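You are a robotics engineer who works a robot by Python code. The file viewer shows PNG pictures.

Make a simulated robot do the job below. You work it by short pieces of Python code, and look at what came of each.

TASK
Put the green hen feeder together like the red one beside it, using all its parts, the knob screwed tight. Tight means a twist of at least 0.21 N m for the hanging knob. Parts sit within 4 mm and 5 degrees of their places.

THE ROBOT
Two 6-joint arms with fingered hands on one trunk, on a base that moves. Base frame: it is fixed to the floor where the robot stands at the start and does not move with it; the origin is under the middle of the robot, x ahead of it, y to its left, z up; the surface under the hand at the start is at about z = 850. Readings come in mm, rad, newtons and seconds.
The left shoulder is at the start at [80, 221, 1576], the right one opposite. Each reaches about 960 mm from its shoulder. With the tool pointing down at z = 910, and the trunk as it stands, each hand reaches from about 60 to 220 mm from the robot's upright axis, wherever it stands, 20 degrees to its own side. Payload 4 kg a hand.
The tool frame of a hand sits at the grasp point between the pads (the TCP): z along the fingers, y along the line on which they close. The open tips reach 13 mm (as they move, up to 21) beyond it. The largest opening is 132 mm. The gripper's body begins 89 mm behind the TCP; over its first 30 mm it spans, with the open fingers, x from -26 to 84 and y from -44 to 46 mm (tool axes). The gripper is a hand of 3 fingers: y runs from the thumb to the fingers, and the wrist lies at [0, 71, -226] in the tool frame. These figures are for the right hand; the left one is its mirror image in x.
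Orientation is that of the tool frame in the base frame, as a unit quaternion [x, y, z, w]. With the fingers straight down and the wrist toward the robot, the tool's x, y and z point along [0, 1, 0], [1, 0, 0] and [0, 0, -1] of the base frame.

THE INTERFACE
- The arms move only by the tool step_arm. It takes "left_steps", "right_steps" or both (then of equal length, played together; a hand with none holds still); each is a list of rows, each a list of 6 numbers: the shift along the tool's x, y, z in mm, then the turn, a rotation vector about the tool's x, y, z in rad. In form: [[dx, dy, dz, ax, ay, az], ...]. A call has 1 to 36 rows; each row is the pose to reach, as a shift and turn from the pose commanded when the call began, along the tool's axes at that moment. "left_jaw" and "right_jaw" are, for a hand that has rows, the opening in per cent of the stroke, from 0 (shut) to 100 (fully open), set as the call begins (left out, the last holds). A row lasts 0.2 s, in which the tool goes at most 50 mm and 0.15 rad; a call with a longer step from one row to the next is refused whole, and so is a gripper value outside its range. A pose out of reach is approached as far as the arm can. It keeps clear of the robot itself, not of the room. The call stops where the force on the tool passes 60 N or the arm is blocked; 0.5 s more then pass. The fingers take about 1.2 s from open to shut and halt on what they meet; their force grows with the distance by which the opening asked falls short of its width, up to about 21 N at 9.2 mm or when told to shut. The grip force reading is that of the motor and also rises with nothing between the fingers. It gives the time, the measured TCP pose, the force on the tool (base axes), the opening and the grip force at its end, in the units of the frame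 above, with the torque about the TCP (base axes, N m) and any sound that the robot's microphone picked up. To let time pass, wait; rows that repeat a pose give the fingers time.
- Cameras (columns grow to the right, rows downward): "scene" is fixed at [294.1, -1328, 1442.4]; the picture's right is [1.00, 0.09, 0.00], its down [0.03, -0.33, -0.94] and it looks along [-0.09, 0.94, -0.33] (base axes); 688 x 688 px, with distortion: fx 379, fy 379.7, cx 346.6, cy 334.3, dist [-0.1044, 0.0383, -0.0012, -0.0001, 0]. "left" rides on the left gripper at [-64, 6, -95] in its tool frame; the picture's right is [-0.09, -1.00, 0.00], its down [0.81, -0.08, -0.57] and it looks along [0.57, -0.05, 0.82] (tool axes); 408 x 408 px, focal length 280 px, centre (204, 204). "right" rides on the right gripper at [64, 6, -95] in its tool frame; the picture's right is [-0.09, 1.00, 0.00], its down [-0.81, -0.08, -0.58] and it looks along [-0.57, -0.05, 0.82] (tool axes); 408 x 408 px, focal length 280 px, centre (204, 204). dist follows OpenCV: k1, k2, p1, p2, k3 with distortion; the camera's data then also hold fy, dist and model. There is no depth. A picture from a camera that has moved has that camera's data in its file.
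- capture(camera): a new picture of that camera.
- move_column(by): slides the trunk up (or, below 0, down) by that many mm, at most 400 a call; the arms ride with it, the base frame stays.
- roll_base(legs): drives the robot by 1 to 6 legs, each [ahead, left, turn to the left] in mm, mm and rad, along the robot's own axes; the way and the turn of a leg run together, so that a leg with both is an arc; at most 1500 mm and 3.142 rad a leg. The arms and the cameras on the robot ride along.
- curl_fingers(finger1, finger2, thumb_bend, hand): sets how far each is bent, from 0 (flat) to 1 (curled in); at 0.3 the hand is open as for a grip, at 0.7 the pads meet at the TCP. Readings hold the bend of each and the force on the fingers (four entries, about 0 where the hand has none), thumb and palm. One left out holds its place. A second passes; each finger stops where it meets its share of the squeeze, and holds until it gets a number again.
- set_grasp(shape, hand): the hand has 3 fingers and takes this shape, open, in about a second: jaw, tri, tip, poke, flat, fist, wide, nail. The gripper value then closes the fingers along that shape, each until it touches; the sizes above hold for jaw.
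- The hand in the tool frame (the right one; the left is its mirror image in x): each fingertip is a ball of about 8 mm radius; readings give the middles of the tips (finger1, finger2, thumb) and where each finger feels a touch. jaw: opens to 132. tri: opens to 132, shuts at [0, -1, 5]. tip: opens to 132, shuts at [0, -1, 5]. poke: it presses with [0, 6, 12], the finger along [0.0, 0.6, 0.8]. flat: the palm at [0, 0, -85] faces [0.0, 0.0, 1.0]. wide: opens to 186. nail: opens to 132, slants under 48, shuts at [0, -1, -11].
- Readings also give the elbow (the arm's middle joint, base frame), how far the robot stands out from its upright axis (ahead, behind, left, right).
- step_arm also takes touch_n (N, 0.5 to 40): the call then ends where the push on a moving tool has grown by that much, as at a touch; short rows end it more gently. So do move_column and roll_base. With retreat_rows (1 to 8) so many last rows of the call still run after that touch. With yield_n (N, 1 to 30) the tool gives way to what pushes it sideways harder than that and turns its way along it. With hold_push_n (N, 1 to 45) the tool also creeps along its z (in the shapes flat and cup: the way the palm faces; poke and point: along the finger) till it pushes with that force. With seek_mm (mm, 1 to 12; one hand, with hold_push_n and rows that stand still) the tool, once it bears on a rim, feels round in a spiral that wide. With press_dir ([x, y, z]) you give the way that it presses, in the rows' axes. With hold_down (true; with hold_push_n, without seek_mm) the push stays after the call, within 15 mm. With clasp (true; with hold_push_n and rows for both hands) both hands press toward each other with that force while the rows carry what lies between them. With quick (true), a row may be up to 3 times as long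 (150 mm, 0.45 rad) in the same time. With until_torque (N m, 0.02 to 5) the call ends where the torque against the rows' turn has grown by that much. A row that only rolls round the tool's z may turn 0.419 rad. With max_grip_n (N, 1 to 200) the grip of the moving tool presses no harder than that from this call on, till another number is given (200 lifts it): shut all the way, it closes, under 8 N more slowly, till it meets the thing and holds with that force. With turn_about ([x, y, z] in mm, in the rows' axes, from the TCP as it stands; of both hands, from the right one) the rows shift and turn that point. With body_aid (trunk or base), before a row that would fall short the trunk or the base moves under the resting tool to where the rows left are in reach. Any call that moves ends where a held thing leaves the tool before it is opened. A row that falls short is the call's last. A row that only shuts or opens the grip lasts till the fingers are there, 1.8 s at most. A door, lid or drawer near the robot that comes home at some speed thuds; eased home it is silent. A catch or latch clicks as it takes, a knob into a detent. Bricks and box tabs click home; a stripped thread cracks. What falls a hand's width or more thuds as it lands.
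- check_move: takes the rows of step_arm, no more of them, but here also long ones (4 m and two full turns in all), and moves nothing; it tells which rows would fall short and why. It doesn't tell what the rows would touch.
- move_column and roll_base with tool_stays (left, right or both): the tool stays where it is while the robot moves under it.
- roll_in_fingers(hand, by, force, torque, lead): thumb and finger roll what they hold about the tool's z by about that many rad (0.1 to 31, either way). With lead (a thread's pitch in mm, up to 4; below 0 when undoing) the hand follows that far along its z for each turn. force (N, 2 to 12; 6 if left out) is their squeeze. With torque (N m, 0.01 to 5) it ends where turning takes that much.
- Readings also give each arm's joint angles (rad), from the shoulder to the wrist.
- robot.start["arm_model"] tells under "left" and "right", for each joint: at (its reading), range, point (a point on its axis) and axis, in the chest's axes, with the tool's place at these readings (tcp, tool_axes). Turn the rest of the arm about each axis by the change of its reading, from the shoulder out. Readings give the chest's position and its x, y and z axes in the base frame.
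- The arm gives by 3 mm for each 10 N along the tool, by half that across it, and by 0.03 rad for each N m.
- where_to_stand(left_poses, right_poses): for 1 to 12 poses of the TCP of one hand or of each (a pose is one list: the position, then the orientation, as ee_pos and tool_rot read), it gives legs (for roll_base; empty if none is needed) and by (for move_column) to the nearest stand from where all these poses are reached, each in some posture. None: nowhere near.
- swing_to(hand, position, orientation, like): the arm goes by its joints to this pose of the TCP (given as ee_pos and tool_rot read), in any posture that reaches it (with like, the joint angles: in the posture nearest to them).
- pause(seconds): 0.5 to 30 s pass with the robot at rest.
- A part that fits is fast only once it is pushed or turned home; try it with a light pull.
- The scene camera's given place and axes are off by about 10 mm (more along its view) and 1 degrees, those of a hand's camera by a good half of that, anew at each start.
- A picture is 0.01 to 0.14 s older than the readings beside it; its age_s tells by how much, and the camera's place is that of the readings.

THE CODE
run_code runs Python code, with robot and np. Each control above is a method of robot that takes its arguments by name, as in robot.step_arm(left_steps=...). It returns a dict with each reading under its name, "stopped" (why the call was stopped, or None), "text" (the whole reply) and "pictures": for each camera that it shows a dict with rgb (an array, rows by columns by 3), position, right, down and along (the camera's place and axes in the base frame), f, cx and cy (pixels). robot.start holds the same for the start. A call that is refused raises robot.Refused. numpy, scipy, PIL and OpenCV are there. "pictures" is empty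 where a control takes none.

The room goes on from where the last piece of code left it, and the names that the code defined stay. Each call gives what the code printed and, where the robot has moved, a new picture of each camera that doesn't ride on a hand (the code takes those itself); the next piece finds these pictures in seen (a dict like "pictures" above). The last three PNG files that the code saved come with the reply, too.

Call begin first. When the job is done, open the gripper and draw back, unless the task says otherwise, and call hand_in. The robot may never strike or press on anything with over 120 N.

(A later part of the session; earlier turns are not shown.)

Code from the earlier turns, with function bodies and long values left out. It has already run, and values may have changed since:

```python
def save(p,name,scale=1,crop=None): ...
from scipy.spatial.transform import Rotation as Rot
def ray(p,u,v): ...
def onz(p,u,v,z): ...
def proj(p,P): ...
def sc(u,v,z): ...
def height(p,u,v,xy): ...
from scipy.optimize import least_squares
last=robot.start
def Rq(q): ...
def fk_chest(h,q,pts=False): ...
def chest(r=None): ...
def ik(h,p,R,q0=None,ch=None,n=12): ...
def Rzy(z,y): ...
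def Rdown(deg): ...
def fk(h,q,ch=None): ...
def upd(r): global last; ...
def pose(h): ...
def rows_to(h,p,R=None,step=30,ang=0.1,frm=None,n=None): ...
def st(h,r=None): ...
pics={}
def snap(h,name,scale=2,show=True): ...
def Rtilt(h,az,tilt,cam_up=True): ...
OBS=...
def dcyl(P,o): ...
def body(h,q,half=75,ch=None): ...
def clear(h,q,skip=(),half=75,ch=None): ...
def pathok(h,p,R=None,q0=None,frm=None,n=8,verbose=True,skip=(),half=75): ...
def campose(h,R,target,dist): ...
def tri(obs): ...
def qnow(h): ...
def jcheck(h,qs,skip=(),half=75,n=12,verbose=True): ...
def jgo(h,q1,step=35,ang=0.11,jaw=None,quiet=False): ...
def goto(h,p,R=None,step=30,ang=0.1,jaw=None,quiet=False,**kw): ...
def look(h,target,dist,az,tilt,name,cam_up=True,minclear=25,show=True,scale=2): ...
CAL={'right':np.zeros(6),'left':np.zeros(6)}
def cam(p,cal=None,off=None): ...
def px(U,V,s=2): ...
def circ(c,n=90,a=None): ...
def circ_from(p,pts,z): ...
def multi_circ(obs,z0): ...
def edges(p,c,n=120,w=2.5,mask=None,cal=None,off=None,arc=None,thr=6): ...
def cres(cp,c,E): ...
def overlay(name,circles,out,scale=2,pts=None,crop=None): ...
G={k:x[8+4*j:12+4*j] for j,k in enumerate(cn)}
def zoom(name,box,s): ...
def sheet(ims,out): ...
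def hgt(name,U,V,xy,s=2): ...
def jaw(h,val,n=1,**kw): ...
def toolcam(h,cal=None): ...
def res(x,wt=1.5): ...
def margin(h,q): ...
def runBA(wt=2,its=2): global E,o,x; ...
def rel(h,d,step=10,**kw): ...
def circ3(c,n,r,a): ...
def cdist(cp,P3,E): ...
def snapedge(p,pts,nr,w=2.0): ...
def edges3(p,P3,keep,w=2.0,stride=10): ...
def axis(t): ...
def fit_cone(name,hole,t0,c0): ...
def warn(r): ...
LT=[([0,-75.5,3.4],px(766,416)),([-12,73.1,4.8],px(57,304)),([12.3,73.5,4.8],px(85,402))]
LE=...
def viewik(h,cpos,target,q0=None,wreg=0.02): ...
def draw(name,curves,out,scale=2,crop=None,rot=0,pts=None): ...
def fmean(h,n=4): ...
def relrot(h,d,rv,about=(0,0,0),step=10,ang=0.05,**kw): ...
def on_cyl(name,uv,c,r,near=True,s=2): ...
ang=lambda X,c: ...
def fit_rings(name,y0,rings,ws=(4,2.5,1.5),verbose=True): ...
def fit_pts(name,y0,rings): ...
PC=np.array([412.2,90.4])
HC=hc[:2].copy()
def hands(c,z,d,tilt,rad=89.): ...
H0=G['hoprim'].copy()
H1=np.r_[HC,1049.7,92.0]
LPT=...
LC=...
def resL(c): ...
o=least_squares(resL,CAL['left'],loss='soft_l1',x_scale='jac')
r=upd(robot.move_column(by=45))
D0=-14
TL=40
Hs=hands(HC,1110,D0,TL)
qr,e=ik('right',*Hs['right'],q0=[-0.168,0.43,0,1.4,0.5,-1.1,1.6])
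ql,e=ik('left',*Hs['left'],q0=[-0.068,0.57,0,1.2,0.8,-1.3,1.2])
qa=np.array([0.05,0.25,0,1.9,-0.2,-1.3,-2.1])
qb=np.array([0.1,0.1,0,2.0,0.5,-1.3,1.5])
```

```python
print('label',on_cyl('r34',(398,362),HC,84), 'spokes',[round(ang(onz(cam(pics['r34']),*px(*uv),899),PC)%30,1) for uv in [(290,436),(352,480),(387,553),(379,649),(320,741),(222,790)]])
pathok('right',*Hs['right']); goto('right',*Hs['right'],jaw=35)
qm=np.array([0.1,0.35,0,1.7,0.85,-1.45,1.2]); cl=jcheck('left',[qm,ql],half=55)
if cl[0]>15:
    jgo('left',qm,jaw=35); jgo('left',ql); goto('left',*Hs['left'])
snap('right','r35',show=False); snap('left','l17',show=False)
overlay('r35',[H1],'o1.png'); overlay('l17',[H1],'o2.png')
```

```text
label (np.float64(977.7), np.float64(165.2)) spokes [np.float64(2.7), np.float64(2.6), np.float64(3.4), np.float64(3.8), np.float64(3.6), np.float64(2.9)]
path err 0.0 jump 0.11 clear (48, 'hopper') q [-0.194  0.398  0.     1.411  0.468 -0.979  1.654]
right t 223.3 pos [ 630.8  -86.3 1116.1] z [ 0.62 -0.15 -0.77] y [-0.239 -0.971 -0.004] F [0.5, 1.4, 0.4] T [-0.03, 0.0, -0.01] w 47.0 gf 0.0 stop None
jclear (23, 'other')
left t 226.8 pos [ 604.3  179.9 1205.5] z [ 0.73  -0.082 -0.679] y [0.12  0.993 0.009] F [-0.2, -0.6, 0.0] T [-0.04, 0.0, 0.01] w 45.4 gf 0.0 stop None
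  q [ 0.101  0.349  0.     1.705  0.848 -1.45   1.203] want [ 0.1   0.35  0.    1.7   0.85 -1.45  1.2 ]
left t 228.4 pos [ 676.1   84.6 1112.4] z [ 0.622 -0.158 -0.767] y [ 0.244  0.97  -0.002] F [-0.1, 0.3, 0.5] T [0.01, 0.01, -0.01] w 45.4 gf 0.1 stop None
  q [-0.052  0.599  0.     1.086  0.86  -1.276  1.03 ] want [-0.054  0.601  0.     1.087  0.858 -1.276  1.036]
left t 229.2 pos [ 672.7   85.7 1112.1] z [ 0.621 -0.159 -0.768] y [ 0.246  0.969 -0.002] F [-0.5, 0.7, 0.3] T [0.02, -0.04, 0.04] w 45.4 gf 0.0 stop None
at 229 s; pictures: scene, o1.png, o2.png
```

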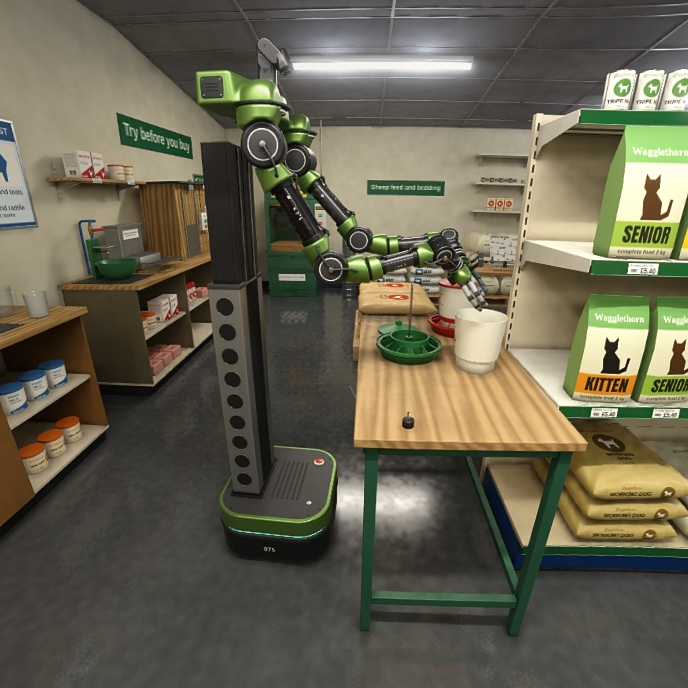

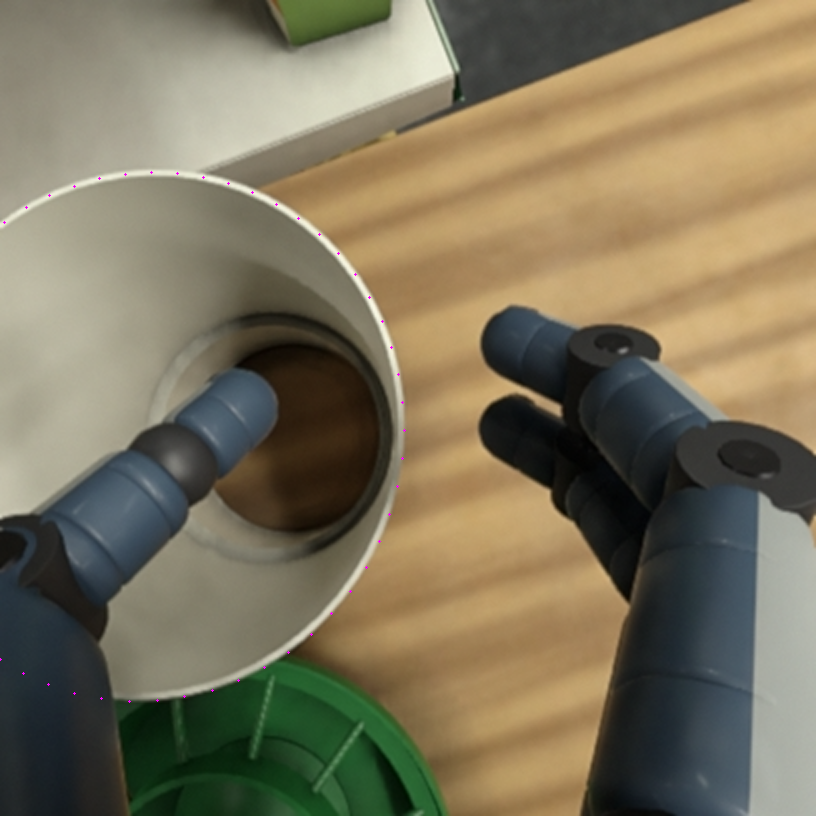

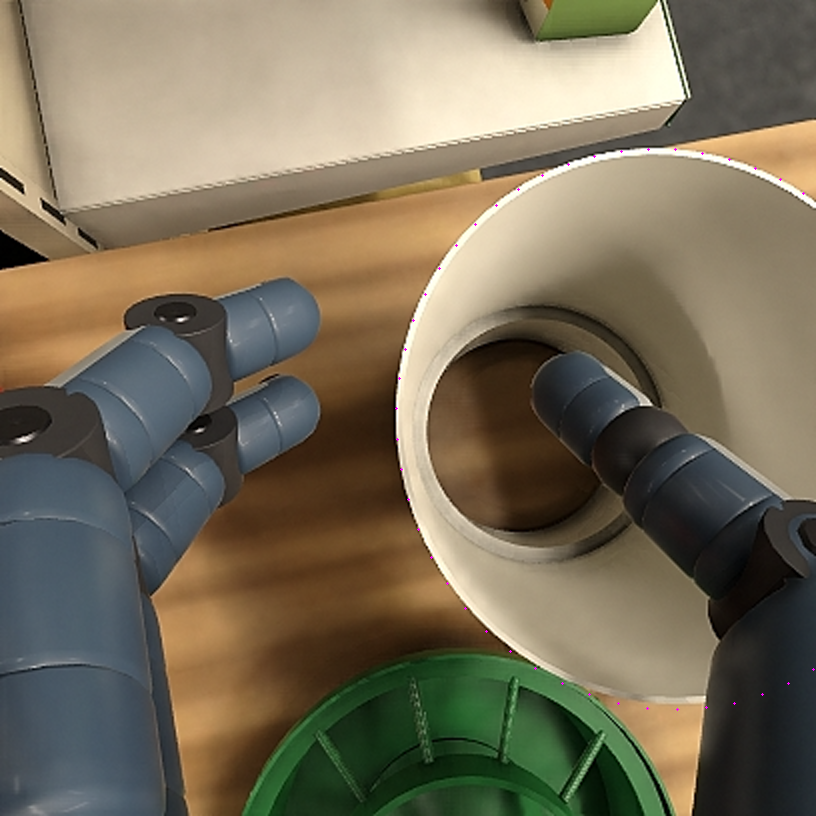

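```python
def goto2(T,step=15,ang=0.04,jaws=None,quiet=False,**kw):
    n=max(len(rows_to(h,*T[h],step,ang)) for h in T); assert n<=36,n
    a={h+'_steps':rows_to(h,*T[h],n=n) for h in T}
    if jaws is not None: a.update({h+'_jaw':jaws for h in T})
    r=upd(robot.step_arm(**a,**kw)); warn(r)
    if not quiet:
        for h in T: st(h)
    return r
def rigid2(d,rv=(0,0,0),about=None,step=15,ang=0.03,quiet=False,**kw):
    Ps={h:pose(h) for h in ['left','right']}; c=(Ps['left'][0]+Ps['right'][0])/2 if about is None else np.array(about,float)
    d=np.array(d,float); rv=np.array(rv,float); n=max(1,int(np.ceil(max(np.linalg.norm(d)/step,np.linalg.norm(rv)/ang)))); assert n<=36,n
    a={}
    for h,(p,R) in Ps.items():
        rows=[]
        for i in range(1,n+1):
            Q=Rot.from_rotvec(rv*i/n).as_matrix(); p2=c+Q@(p-c)+d*i/n
            rows.append(list(map(float,np.r_[R.T@(p2-p),R.T@rv*i/n])))
        a[h+'_steps']=rows
    r=upd(robot.step_arm(**a,**kw)); warn(r)
    if not quiet: print('t',r['t'],'L',r['left_ee_pos'],'R',r['right_ee_pos'],'span',round(np.linalg.norm(np.subtract(r['left_ee_pos'],r['right_ee_pos'])),1),'stop',r['stopped'])
    return r
def f2(n=4,**kw):
    r=upd(robot.step_arm(left_steps=[[0]*6]*n,right_steps=[[0]*6]*n,**kw)); warn(r)
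    for h in ['left','right']: print(' ',h,'F',r[h+'_mean force'],'w',r[h+'_gripper_width'],'ff',r[h+'_finger forces'],'tips',r[h+'_fingertips'])
    return np.array(r['left_mean force']),np.array(r['right_mean force'])
goto2(hands(HC,1075,D0,TL,88.9),step=12)
goto2(hands(HC,1025,D0,TL,88.9),step=5,touch_n=3)
FB=f2()
f2(4,left_jaw=8,right_jaw=8,max_grip_n=14)
f2(5,left_jaw=0,right_jaw=0,max_grip_n=14)
snap('right','r36'); snap('left','l18');
```

```text
left t 231.4 pos [ 674.4   85.3 1080.4] z [ 0.619 -0.158 -0.769] y [ 0.244  0.97  -0.003] F [0.2, 0.0, -0.9] T [-0.02, 0.0, -0.03] w 45.4 gf 0.1 stop None
right t 231.4 pos [ 631.8  -85.1 1078.9] z [ 0.628 -0.156 -0.763] y [-0.241 -0.97   0.   ] F [-0.6, -0.8, 0.5] T [0.01, -0.02, -0.01] w 47.0 gf 0.2 stop None
left t 234.1 pos [ 674.8   86.9 1027.5] z [ 0.624 -0.148 -0.767] y [0.239 0.971 0.006] F [0.4, 0.3, -0.1] T [-0.06, 0.01, 0.03] w 45.4 gf 0.1 stop None
right t 234.1 pos [ 630.5  -88.1 1027.9] z [ 0.619 -0.161 -0.769] y [-0.243 -0.97   0.007] F [-0.1, -0.4, -0.4] T [0.0, -0.03, -0.01] w 47.0 gf 0.0 stop None
  left F [-0.12, 0.21, 0.04] w 45.4 ff [0.0, 0.0, 0.0, 0.1, 0.1, 0.0] tips [[-12.1, 31.5, 6.4], [12.0, 31.8, 6.4], [0.2, -32.2, 4.0]]
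  right F [-0.04, -0.15, -0.08] w 47.0 ff [0.0, 0.0, 0.1, 0.1, 0.0, 0.0] tips [[11.9, 31.2, 5.2], [-11.3, 31.0, 4.2], [-0.2, -31.4, 3.7]]
  left F [0.08, -0.09, 0.01] w 10.4 ff [0.1, 0.0, 0.0, 0.1, 0.0, 0.0] tips [[-11.4, 12.3, 5.5], [11.6, 12.9, 5.2], [-0.2, -15.5, 4.8]]
  right F [-0.02, 0.16, -0.04] w 10.7 ff [0.0, 0.0, 0.0, 0.0, 0.1, 0.0] tips [[12.3, 12.3, 4.8], [-11.8, 13.6, 5.2], [-0.3, -15.4, 5.0]]
  left F [-0.46, -2.0, -0.17] w 1.9 ff [5.9, 4.6, 0.0, 0.0, 13.9, 0.0] tips [[-11.3, 6.4, 4.2], [11.6, 4.3, 3.1], [0.0, -8.3, 2.9]]
  right F [0.65, 1.94, -0.01] w 2.3 ff [4.4, 4.2, 0.0, 0.0, 12.1, 0.1] tips [[11.7, 5.7, 3.9], [-11.2, 5.3, 4.1], [0.0, -8.5, 2.7]]
at 239 s; pictures: scene, r36.png, l18.png
```

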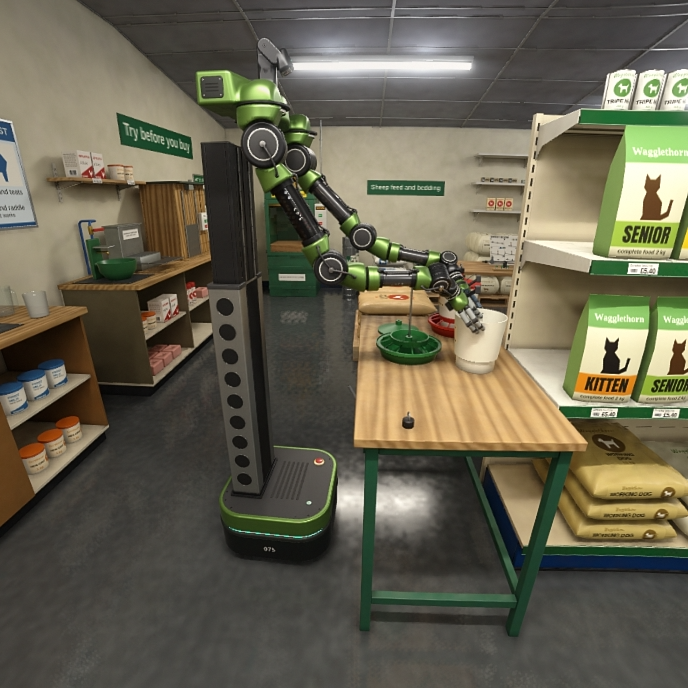

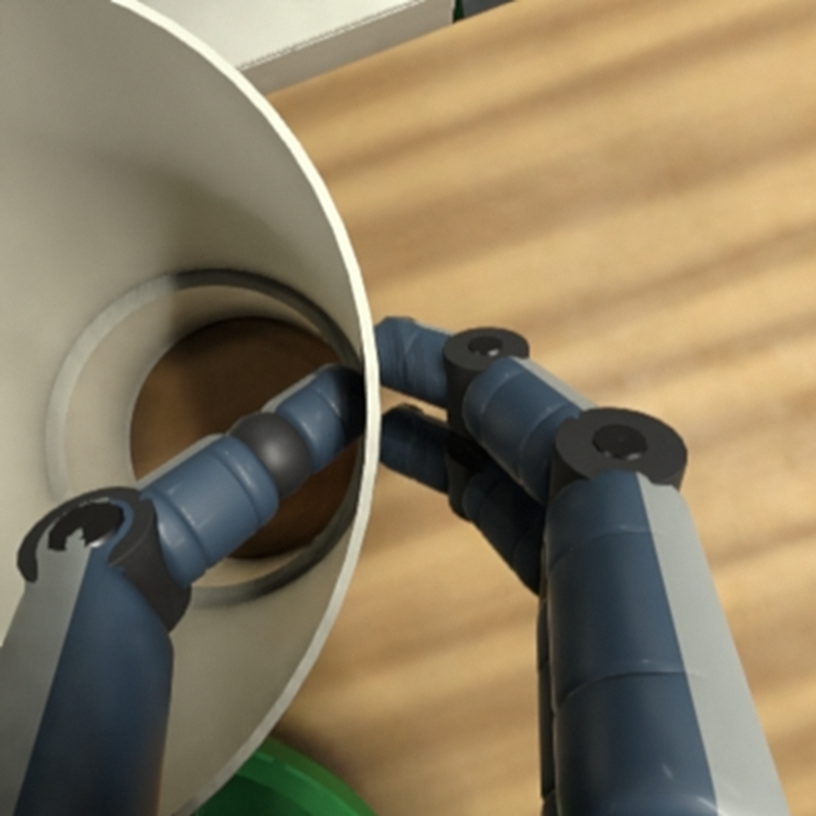

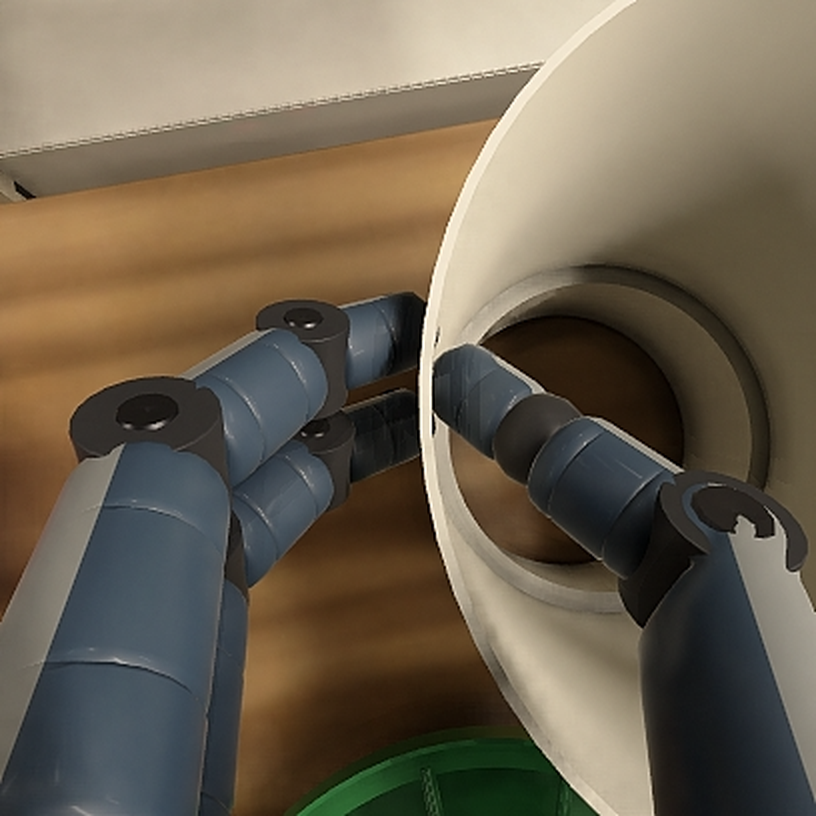

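```python
rigid2([0,0,20],step=4); f2()
rigid2([-10,3,110],step=12); f2()
snap('right','r37',show=False); snap('left','l19',show=False)
sheet([zoom('l19',(0,0,408,408),2),zoom('r37',(0,0,408,408),2)],'z1.png')
```

```text
t 240.4 L [674.1, 85.4, 1047.3] R [630.9, -87.1, 1047.8] span 177.8 stop None
  left F [-0.64, -2.51, -0.64] w 2.0 ff [6.0, 4.9, 0.1, 0.0, 13.5, 0.0] tips [[-11.3, 6.4, 4.2], [11.6, 4.3, 3.1], [0.0, -8.3, 2.9]]
  right F [0.48, 2.29, -1.11] w 2.3 ff [4.7, 4.5, 0.0, 0.0, 12.0, 0.0] tips [[11.7, 5.7, 3.9], [-11.2, 5.3, 4.1], [0.0, -8.5, 2.7]]
t 243.9 L [664.0, 88.7, 1159.0] R [622.8, -83.5, 1157.4] span 177.1 stop None
  left F [-0.62, -3.1, -1.05] w 2.2 ff [5.8, 4.9, 0.0, 0.0, 14.0, 0.0] tips [[-11.3, 6.4, 4.2], [11.6, 4.3, 3.1], [0.0, -8.3, 2.9]]
  right F [0.55, 3.14, -0.85] w 2.2 ff [5.0, 4.2, 0.1, 0.0, 12.5, 0.0] tips [[11.7, 5.7, 3.9], [-11.2, 5.3, 4.1], [0.0, -8.5, 2.7]]
at 245 s; pictures: scene, z1.png
```

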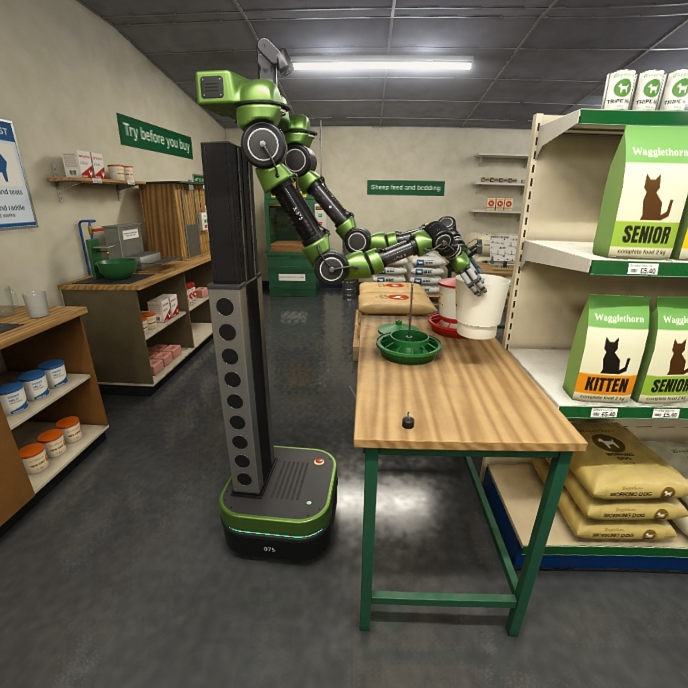

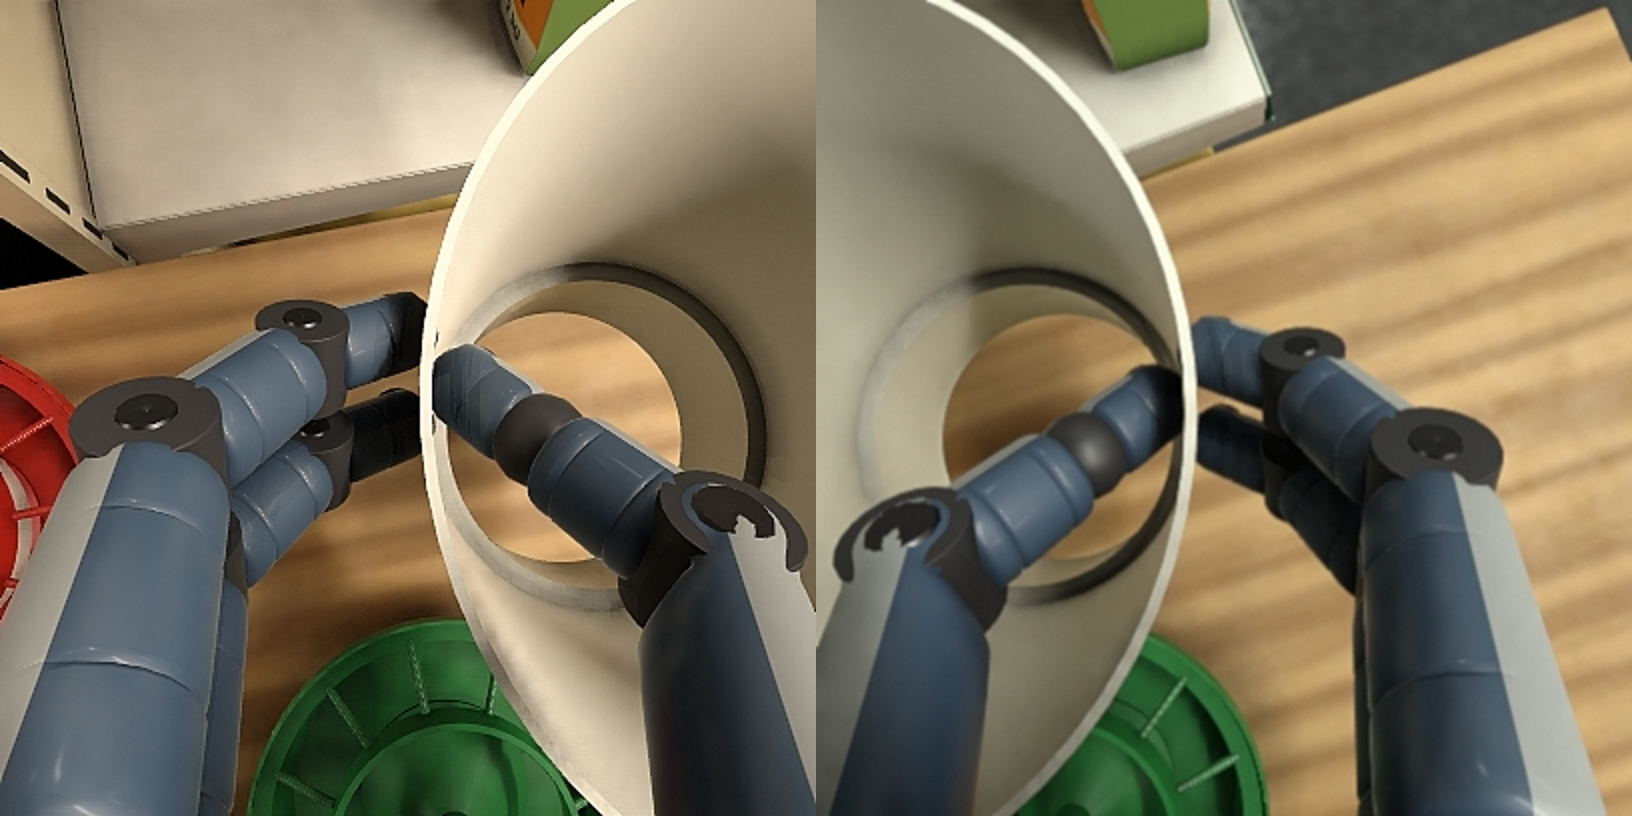

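```python
del OBS['hopper']
for h in ['left','right']:
    w,q,cl=pathok(h,*hands((590,20),1333,-5,TL)[h],half=45)
    w,q,cl=pathok(h,*hands(PC,1333,1,TL)[h],q0=q,frm=hands((590,20),1333,-5,TL)[h],half=45)
    w,q,cl=pathok(h,*hands(PC,1053,1,TL)[h],q0=q,frm=hands(PC,1333,1,TL)[h],half=45)
def hcen(): 
    return np.mean([pose(h)[0]+pose(h)[1]@np.array([0,0,4.5]) for h in ['left','right']],0)
print(hcen())
rigid2(np.array([590,20,1333])-hcen(),[0,0,np.radians(9)],about=hcen(),step=14); f2()
```

```text
path err 0.0 jump 0.1 clear (34, 'other') q [-0.057  0.577  0.     1.837  0.723 -1.694  1.65 ]
path err 0.0 jump 0.09 clear (100, 'other') q [ 0.092  0.22   0.     2.486  0.806 -1.923  1.84 ]
path err 0.0 jump 0.1 clear (28, 'rod') q [ 0.092 -0.222  0.     1.992  0.796 -1.246  1.18 ]
path err 0.0 jump 0.07 clear (33, 'other') q [-0.203  0.541  0.     1.906  0.496 -1.603  1.839]
path err 0.0 jump 0.07 clear (84, 'other') q [-0.459  0.292  0.     2.364  0.387 -1.755  2.005]
path err 0.0 jump 0.11 clear (28, 'rod') q [-0.459 -0.115  0.     1.893  0.474 -0.949  1.64 ]
[ 646.208    1.759 1155.052]
t 248.2 L [593.7, 108.0, 1335.9] R [577.1, -68.8, 1335.7] span 177.6 stop None
  left F [-0.14, -2.59, -0.87] w 2.0 ff [6.1, 4.8, 0.0, 0.1, 13.3, 0.1] tips [[-11.3, 6.4, 4.2], [11.6, 4.3, 3.1], [0.0, -8.3, 2.9]]
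  right F [0.13, 2.83, -1.18] w 1.6 ff [5.4, 4.2, 0.1, 0.1, 12.4, 0.1] tips [[11.7, 5.7, 3.9], [-11.2, 5.3, 4.1], [0.0, -8.5, 2.7]]
at 249 s; pictures: scene
```

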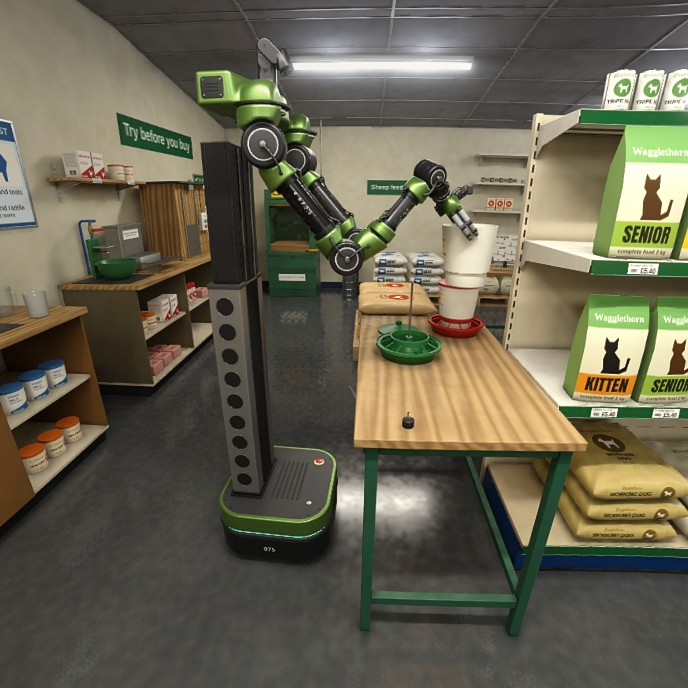

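```python
T=hands(PC,1333,1,TL)
r=robot.check_move(left_steps=rows_to('left',*T['left'],n=8),right_steps=rows_to('right',*T['right'],n=8)); print(r['text'])
if 'short' not in r['text'] or 'no row' in r['text'] or 'all' in r['text'][:60]:
    rigid2(np.r_[PC,1333]-hcen(),[0,0,np.radians(6)],about=hcen(),step=12); f2()
    snap('right','r38',show=False); snap('left','l20',show=False)
    sheet([zoom('l20',(0,0,408,408),2),zoom('r38',(0,0,408,408),2)],'z1.png')
```

```text
every row is in reach
left fingertips at the last pose, as now bent (base frame): [[420.0, 187.0, 1341.0], [401.0, 185.0, 1326.0], [411.0, 171.0, 1334.0]]
right fingertips at the last pose, as now bent (base frame): [[423.0, -5.0, 1341.0], [405.0, -5.0, 1325.0], [413.0, 10.0, 1334.0]]
t 252.7 L [408.3, 179.0, 1335.6] R [411.4, 1.8, 1337.7] span 177.2 stop None
  left F [-0.11, -4.43, -0.94] w 2.1 ff [5.9, 4.2, 0.0, 0.1, 14.2, 0.1] tips [[-11.3, 6.4, 4.2], [11.6, 4.3, 3.1], [0.0, -8.3, 2.9]]
  right F [-0.47, 4.46, -0.93] w 1.6 ff [4.8, 4.0, 0.1, 0.0, 13.0, 0.1] tips [[11.7, 5.7, 3.9], [-11.2, 5.3, 4.1], [0.0, -8.5, 2.7]]
at 254 s; pictures: scene, z1.png
```

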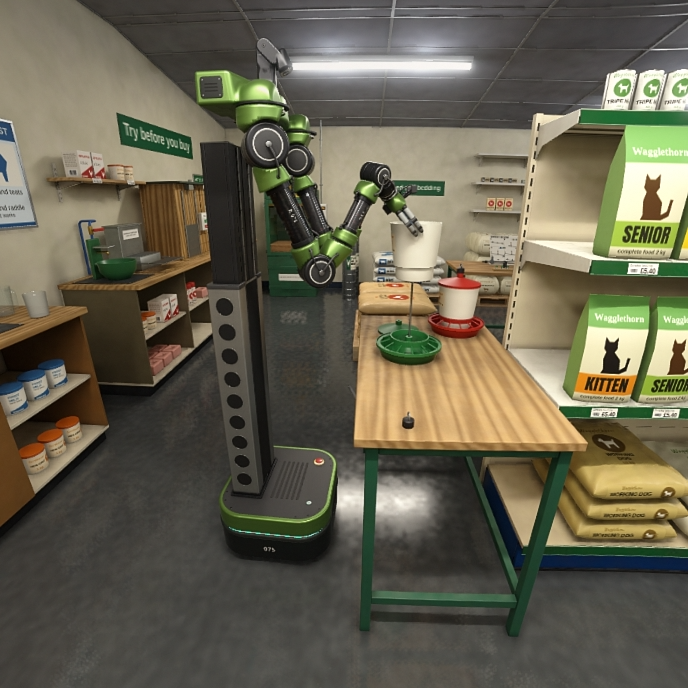

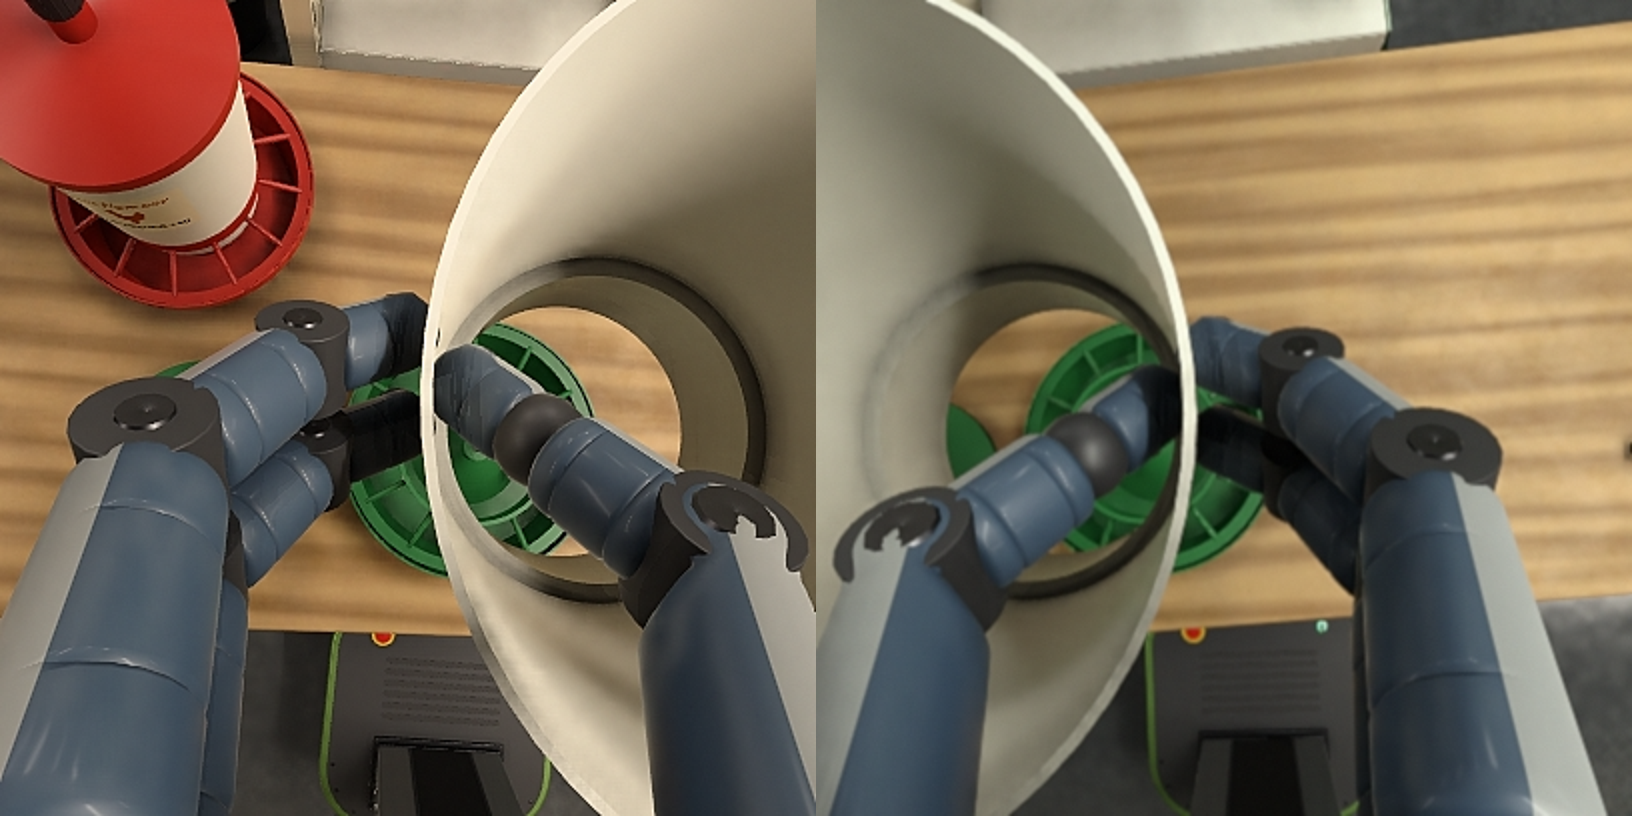

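```python
r=rigid2([0,0,-110],step=5,touch_n=4); f2()
if not r['stopped']: rigid2(np.r_[PC,1114]-hcen(),step=5,touch_n=4); f2()
snap('right','r39'); snap('left','l21'); print(hcen())
```

```text
>> stopped in row 13 (left hand): the force on the tool changed by as much as was asked; the commanded pose now lies on the row's line, as far along as the tool got
t 256.8 L [410.2, 179.8, 1279.8] R [410.6, 1.7, 1279.6] span 178.1 stop stopped in row 13 (left hand): the force on the tool changed by as much as was asked; the commanded pose now lies on the row's line, as far along as the tool got
  left F [-0.01, -3.71, -0.8] w 2.5 ff [5.7, 4.7, 0.0, 0.0, 13.7, 0.0] tips [[-11.3, 6.4, 4.2], [11.6, 4.3, 3.1], [0.0, -8.3, 2.9]]
  right F [0.32, 3.76, -1.13] w 1.6 ff [5.1, 4.1, 0.0, 0.0, 13.0, 0.0] tips [[11.7, 5.7, 3.9], [-11.2, 5.3, 4.1], [0.0, -8.5, 2.7]]
[ 412.649   91.204 1276.959]
at 258 s; pictures: scene, r39.png, l21.png
```

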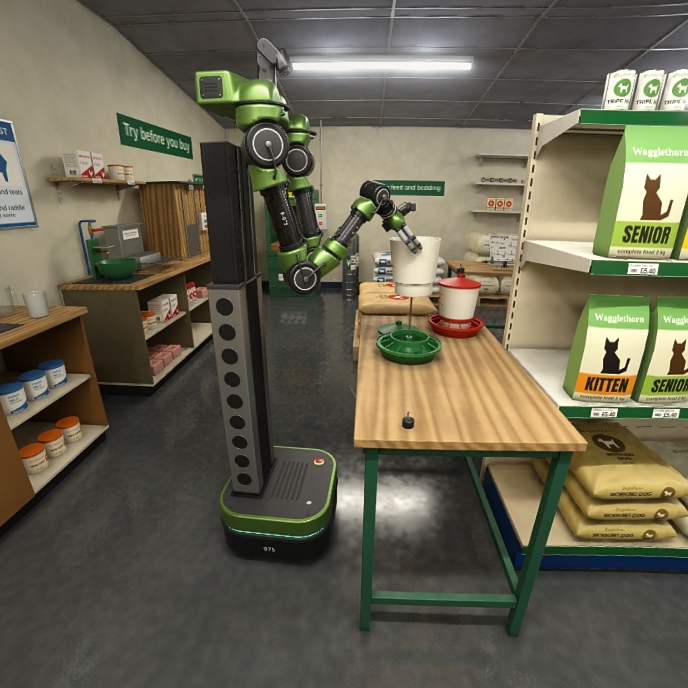

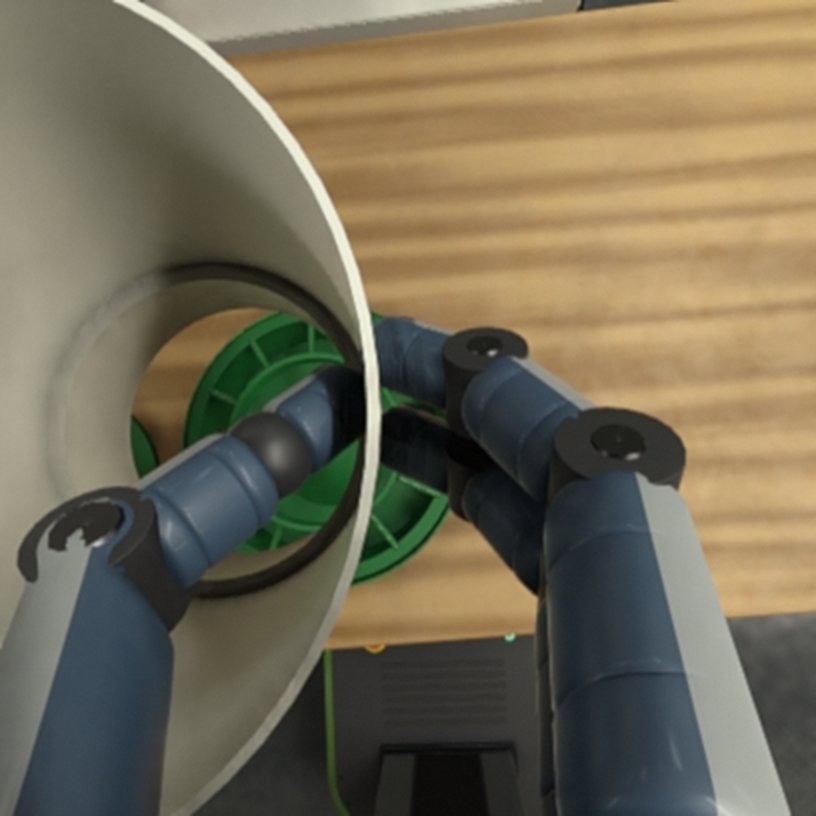

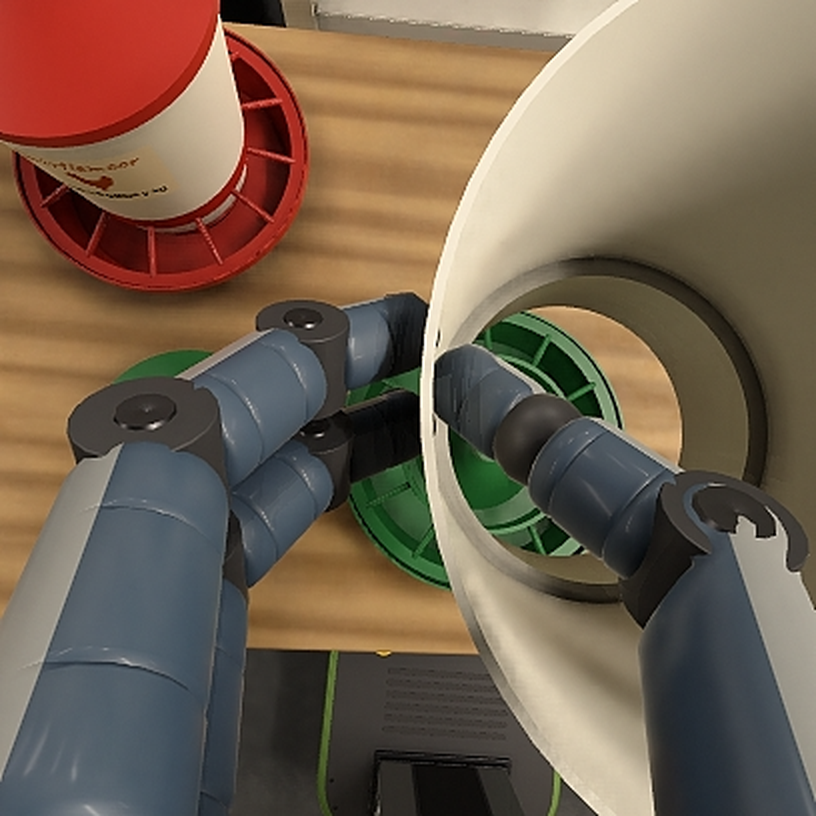

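```python
r=rigid2(np.r_[PC,1116]-hcen(),step=8); f2()
snap('right','r39'); snap('left','l21'); print(hcen())
```

```text
t 262.5 L [407.5, 178.8, 1119.6] R [409.6, 1.0, 1118.9] span 177.8 stop None
  left F [-0.14, -3.17, -1.04] w 1.7 ff [5.7, 5.5, 0.0, 0.0, 13.9, 0.0] tips [[-11.4, 5.8, 4.1], [12.0, 3.6, 3.2], [0.1, -9.1, 4.2]]
  right F [0.26, 3.09, -0.93] w 1.6 ff [5.5, 4.1, 0.0, 0.0, 12.6, 0.1] tips [[11.7, 5.7, 3.9], [-11.2, 5.3, 4.1], [0.0, -8.5, 2.7]]
[ 411.346   89.904 1115.506]
at 263 s; pictures: scene, r39.png, l21.png
```

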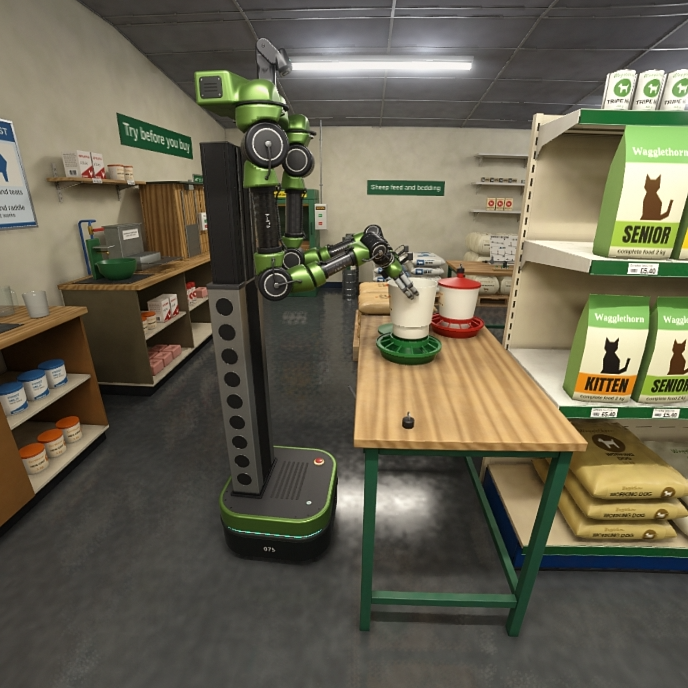

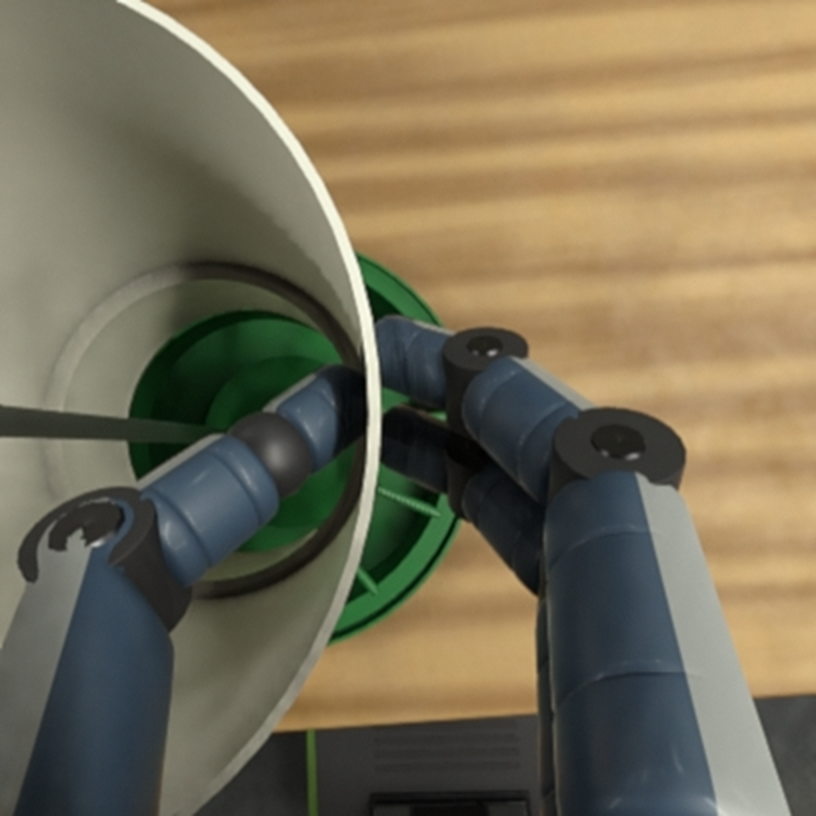

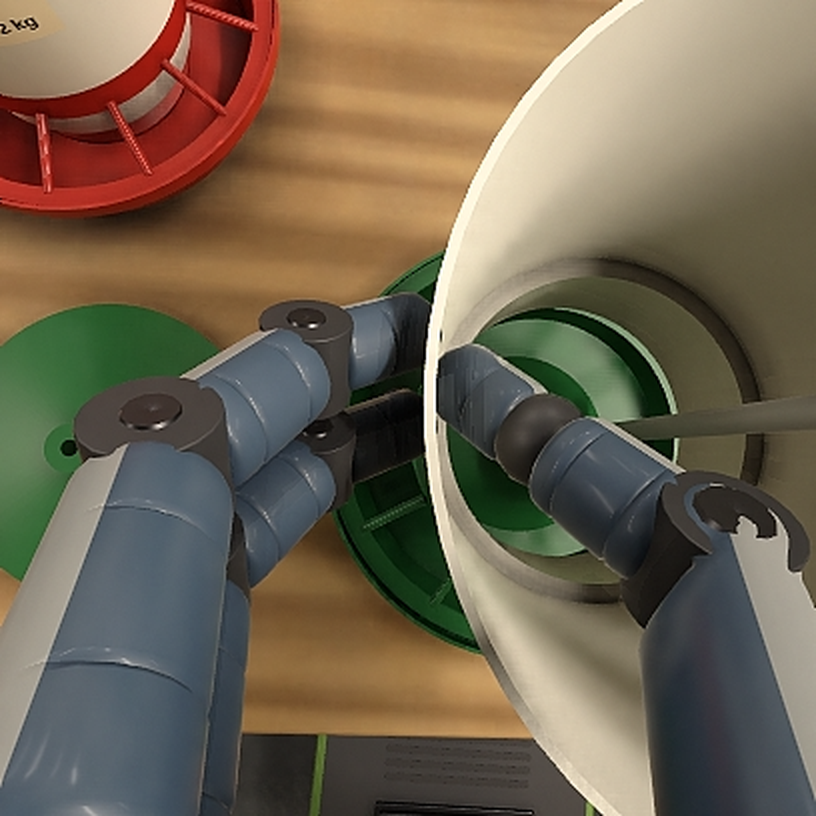

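```python
def refine(name,c,keep,w=(2.5,1.5),fixr=None):
    p=pics[name]; cp=cam(p); c=np.array(c,float)
    for ww in w:
        e=edges3(p,circ(c,720),keep,ww,6)
        f=lambda v: cdist(cp,circ([v[0],v[1],c[2],fixr or v[2]],720),e)
        o=least_squares(f,[c[0],c[1],c[3]],loss='soft_l1',f_scale=0.4); c=np.array([o.x[0],o.x[1],c[2],fixr or o.x[2]])
    print(name,c,len(e),round(np.sqrt(np.mean(o.fun**2)),2)); return c
kR=lambda u,v:(v<182 and u<168) or (u<90 and v<228) or (v>262 and 118<u<165)
kL=lambda u,v:(v<170 and u>243) or (u>305 and v<202) or (v>255 and 240<u<295)
n0r=refine('r36',circ_from(pics['r36'],[(130,440),(160,360),(250,316),(320,340),(260,558)],851),kR)
n0l=refine('l18',circ_from(pics['l18'],[(555,315),(640,348),(683,430),(550,562),(490,540)],851),kL)
zb=851+hcen()[2]-1024.5
n1r=refine('r39',circ_from(pics['r39'],[(128,430),(160,352),(250,310),(320,335),(265,551)],zb),kR)
n1l=refine('l21',circ_from(pics['l21'],[(555,307),(635,340),(679,430),(550,557),(490,535)],zb),kL)
pr=refine('r39',[*PC,901,128.5],lambda u,v:(u>182 and v<158) or (u>170 and v>265),fixr=128.5)
pl=refine('l21',[*PC,901,128.5],lambda u,v:(u<218 and v<143) or (u<236 and v>258),fixr=128.5)
draw('r39',[circ(n1r),circ(pr),circ([*PC,927,71.3])],'o1.png',scale=4,crop=(40,110,250,330));
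draw('l21',[circ(n1l),circ(pl),circ([*PC,927,71.3])],'o2.png',scale=4,crop=(160,110,370,330));
```

```text
r36 [655.483  -3.132 851.     66.262] 61 0.31
l18 [656.284  -2.057 851.     66.   ] 54 0.23
r39 [415.42   90.01  942.006  65.883] 61 0.46
l21 [415.459  90.18  942.006  66.367] 50 0.42
r39 [411.776  92.85  901.    128.5  ] 23 0.23
l21 [410.995  88.681 901.    128.5  ] 18 0.38
at 263 s; pictures: o1.png, o2.png
```

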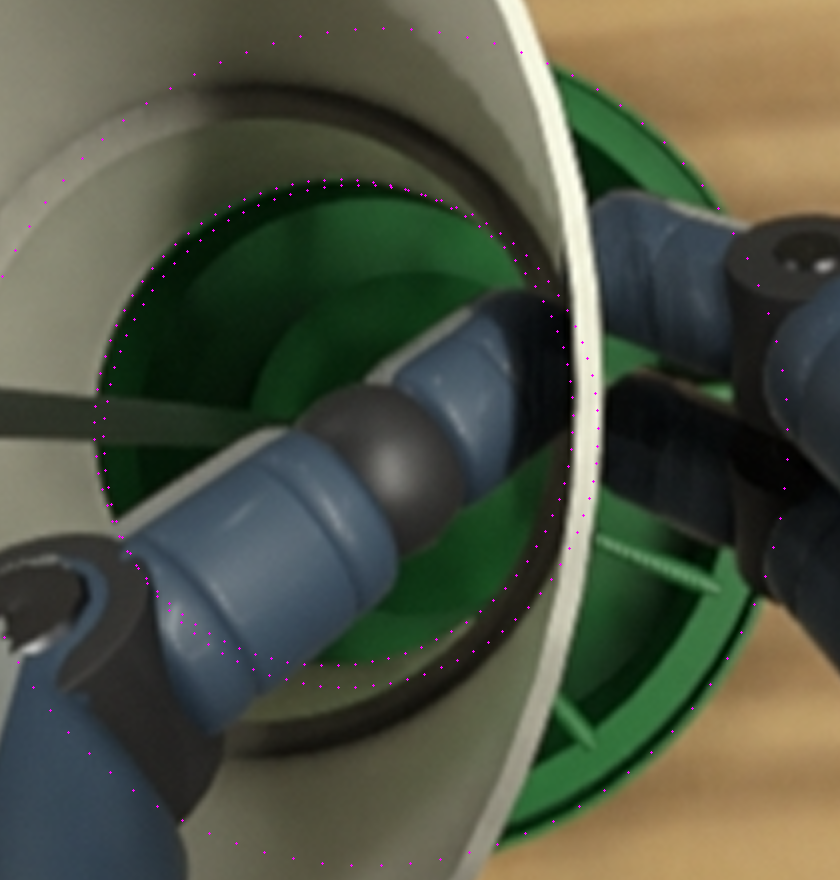

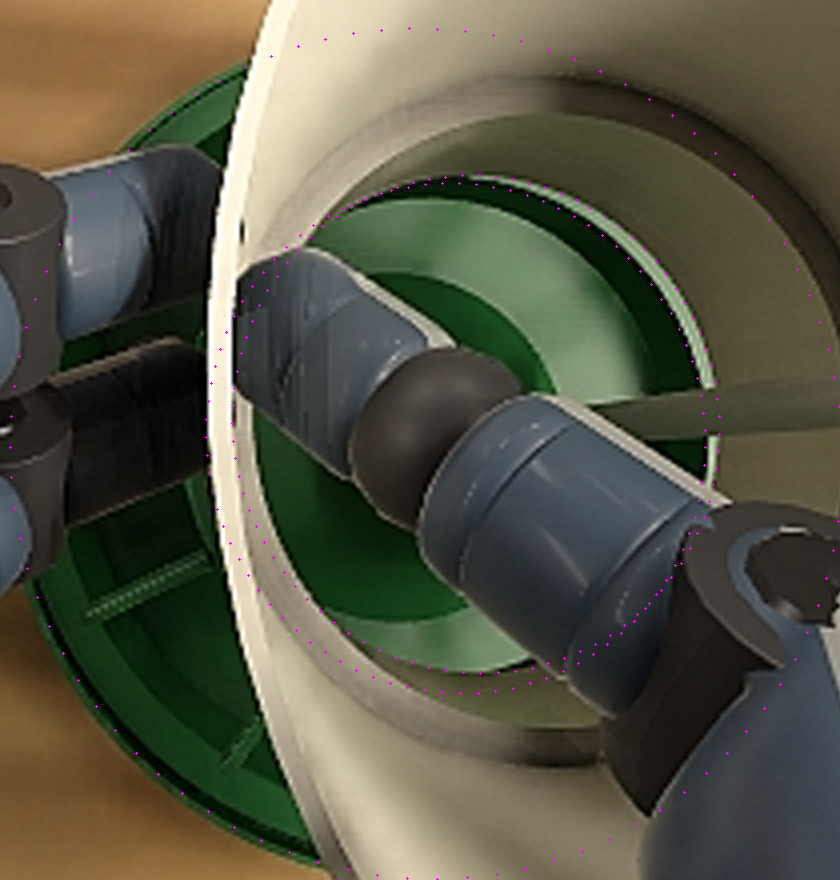

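```python
rigid2([-0.2,0.5,-8],[0,0.021,0],about=hcen(),step=2); f2()
snap('right','r40',show=False); snap('left','l22',show=False)
zb=851+hcen()[2]-1024.5
n1r=refine('r40',[411.5,90.5,zb,66],kR,w=(4,2,1.5)); n1l=refine('l22',[411.5,90.5,zb,66],kL,w=(4,2,1.5))
pr=refine('r40',[*PC,901,128.5],lambda u,v:(u>182 and v<158) or (u>170 and v>265),fixr=128.5)
pl=refine('l22',[*PC,901,128.5],lambda u,v:(u<218 and v<143) or (u<236 and v>258),fixr=128.5)
off=(pr[:2]+pl[:2]-n1r[:2]-n1l[:2])/2; print('off',off)
if np.abs(off).max()<3:
    rigid2([*off,0],step=2)
    r=rigid2([0,0,-20],step=1,touch_n=3); f2(); print(hcen())
snap('right','r41',show=False); snap('left','l23',show=False)
sheet([zoom('l23',(160,110,370,330),4),zoom('r41',(40,110,250,330),4)],'z1.png')
```

```text
t 264.9 L [407.8, 178.8, 1110.3] R [409.3, 0.2, 1110.2] span 178.6 stop None
  left F [0.09, -3.42, -0.8] w 1.7 ff [5.7, 5.3, 0.0, 0.0, 14.0, 0.0] tips [[-11.4, 5.8, 4.1], [12.0, 3.6, 3.2], [0.1, -9.1, 4.2]]
  right F [0.14, 3.57, -1.02] w 1.6 ff [5.0, 4.2, 0.1, 0.0, 12.7, 0.0] tips [[11.7, 5.7, 3.9], [-11.2, 5.3, 4.1], [0.0, -8.5, 2.7]]
r40 [410.933  86.944 933.192  66.62 ] 60 0.26
l22 [412.169  89.437 933.192  66.081] 52 0.32
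r40 [411.509  91.147 901.    128.5  ] 23 0.17
l22 [411.739  89.853 901.    128.5  ] 20 0.74
off [0.074 2.31 ]
t 266.6 L [409.2, 180.8, 1110.6] R [410.2, 3.0, 1110.7] span 177.8 stop None
  >> stopped in row 8 (left hand): the force on the tool changed by as much as was asked; the commanded pose now lies on the row's line, as far along as the tool got
t 268.6 L [408.1, 181.9, 1104.9] R [409.9, 2.6, 1105.6] span 179.3 stop stopped in row 8 (left hand): the force on the tool changed by as much as was asked; the commanded pose now lies on the row's line, as far along as the tool got
  left F [0.14, -4.47, -0.71] w 1.8 ff [5.5, 4.3, 0.0, 0.0, 14.4, 0.1] tips [[-11.4, 5.8, 4.1], [12.0, 3.6, 3.2], [0.1, -9.1, 4.2]]
  right F [-0.08, 4.63, -1.04] w 1.6 ff [4.9, 3.9, 0.0, 0.1, 13.4, 0.0] tips [[11.7, 5.7, 3.9], [-11.2, 5.3, 4.1], [0.0, -8.5, 2.7]]
[ 411.817   92.662 1101.792]
at 270 s; pictures: scene, z1.png
```

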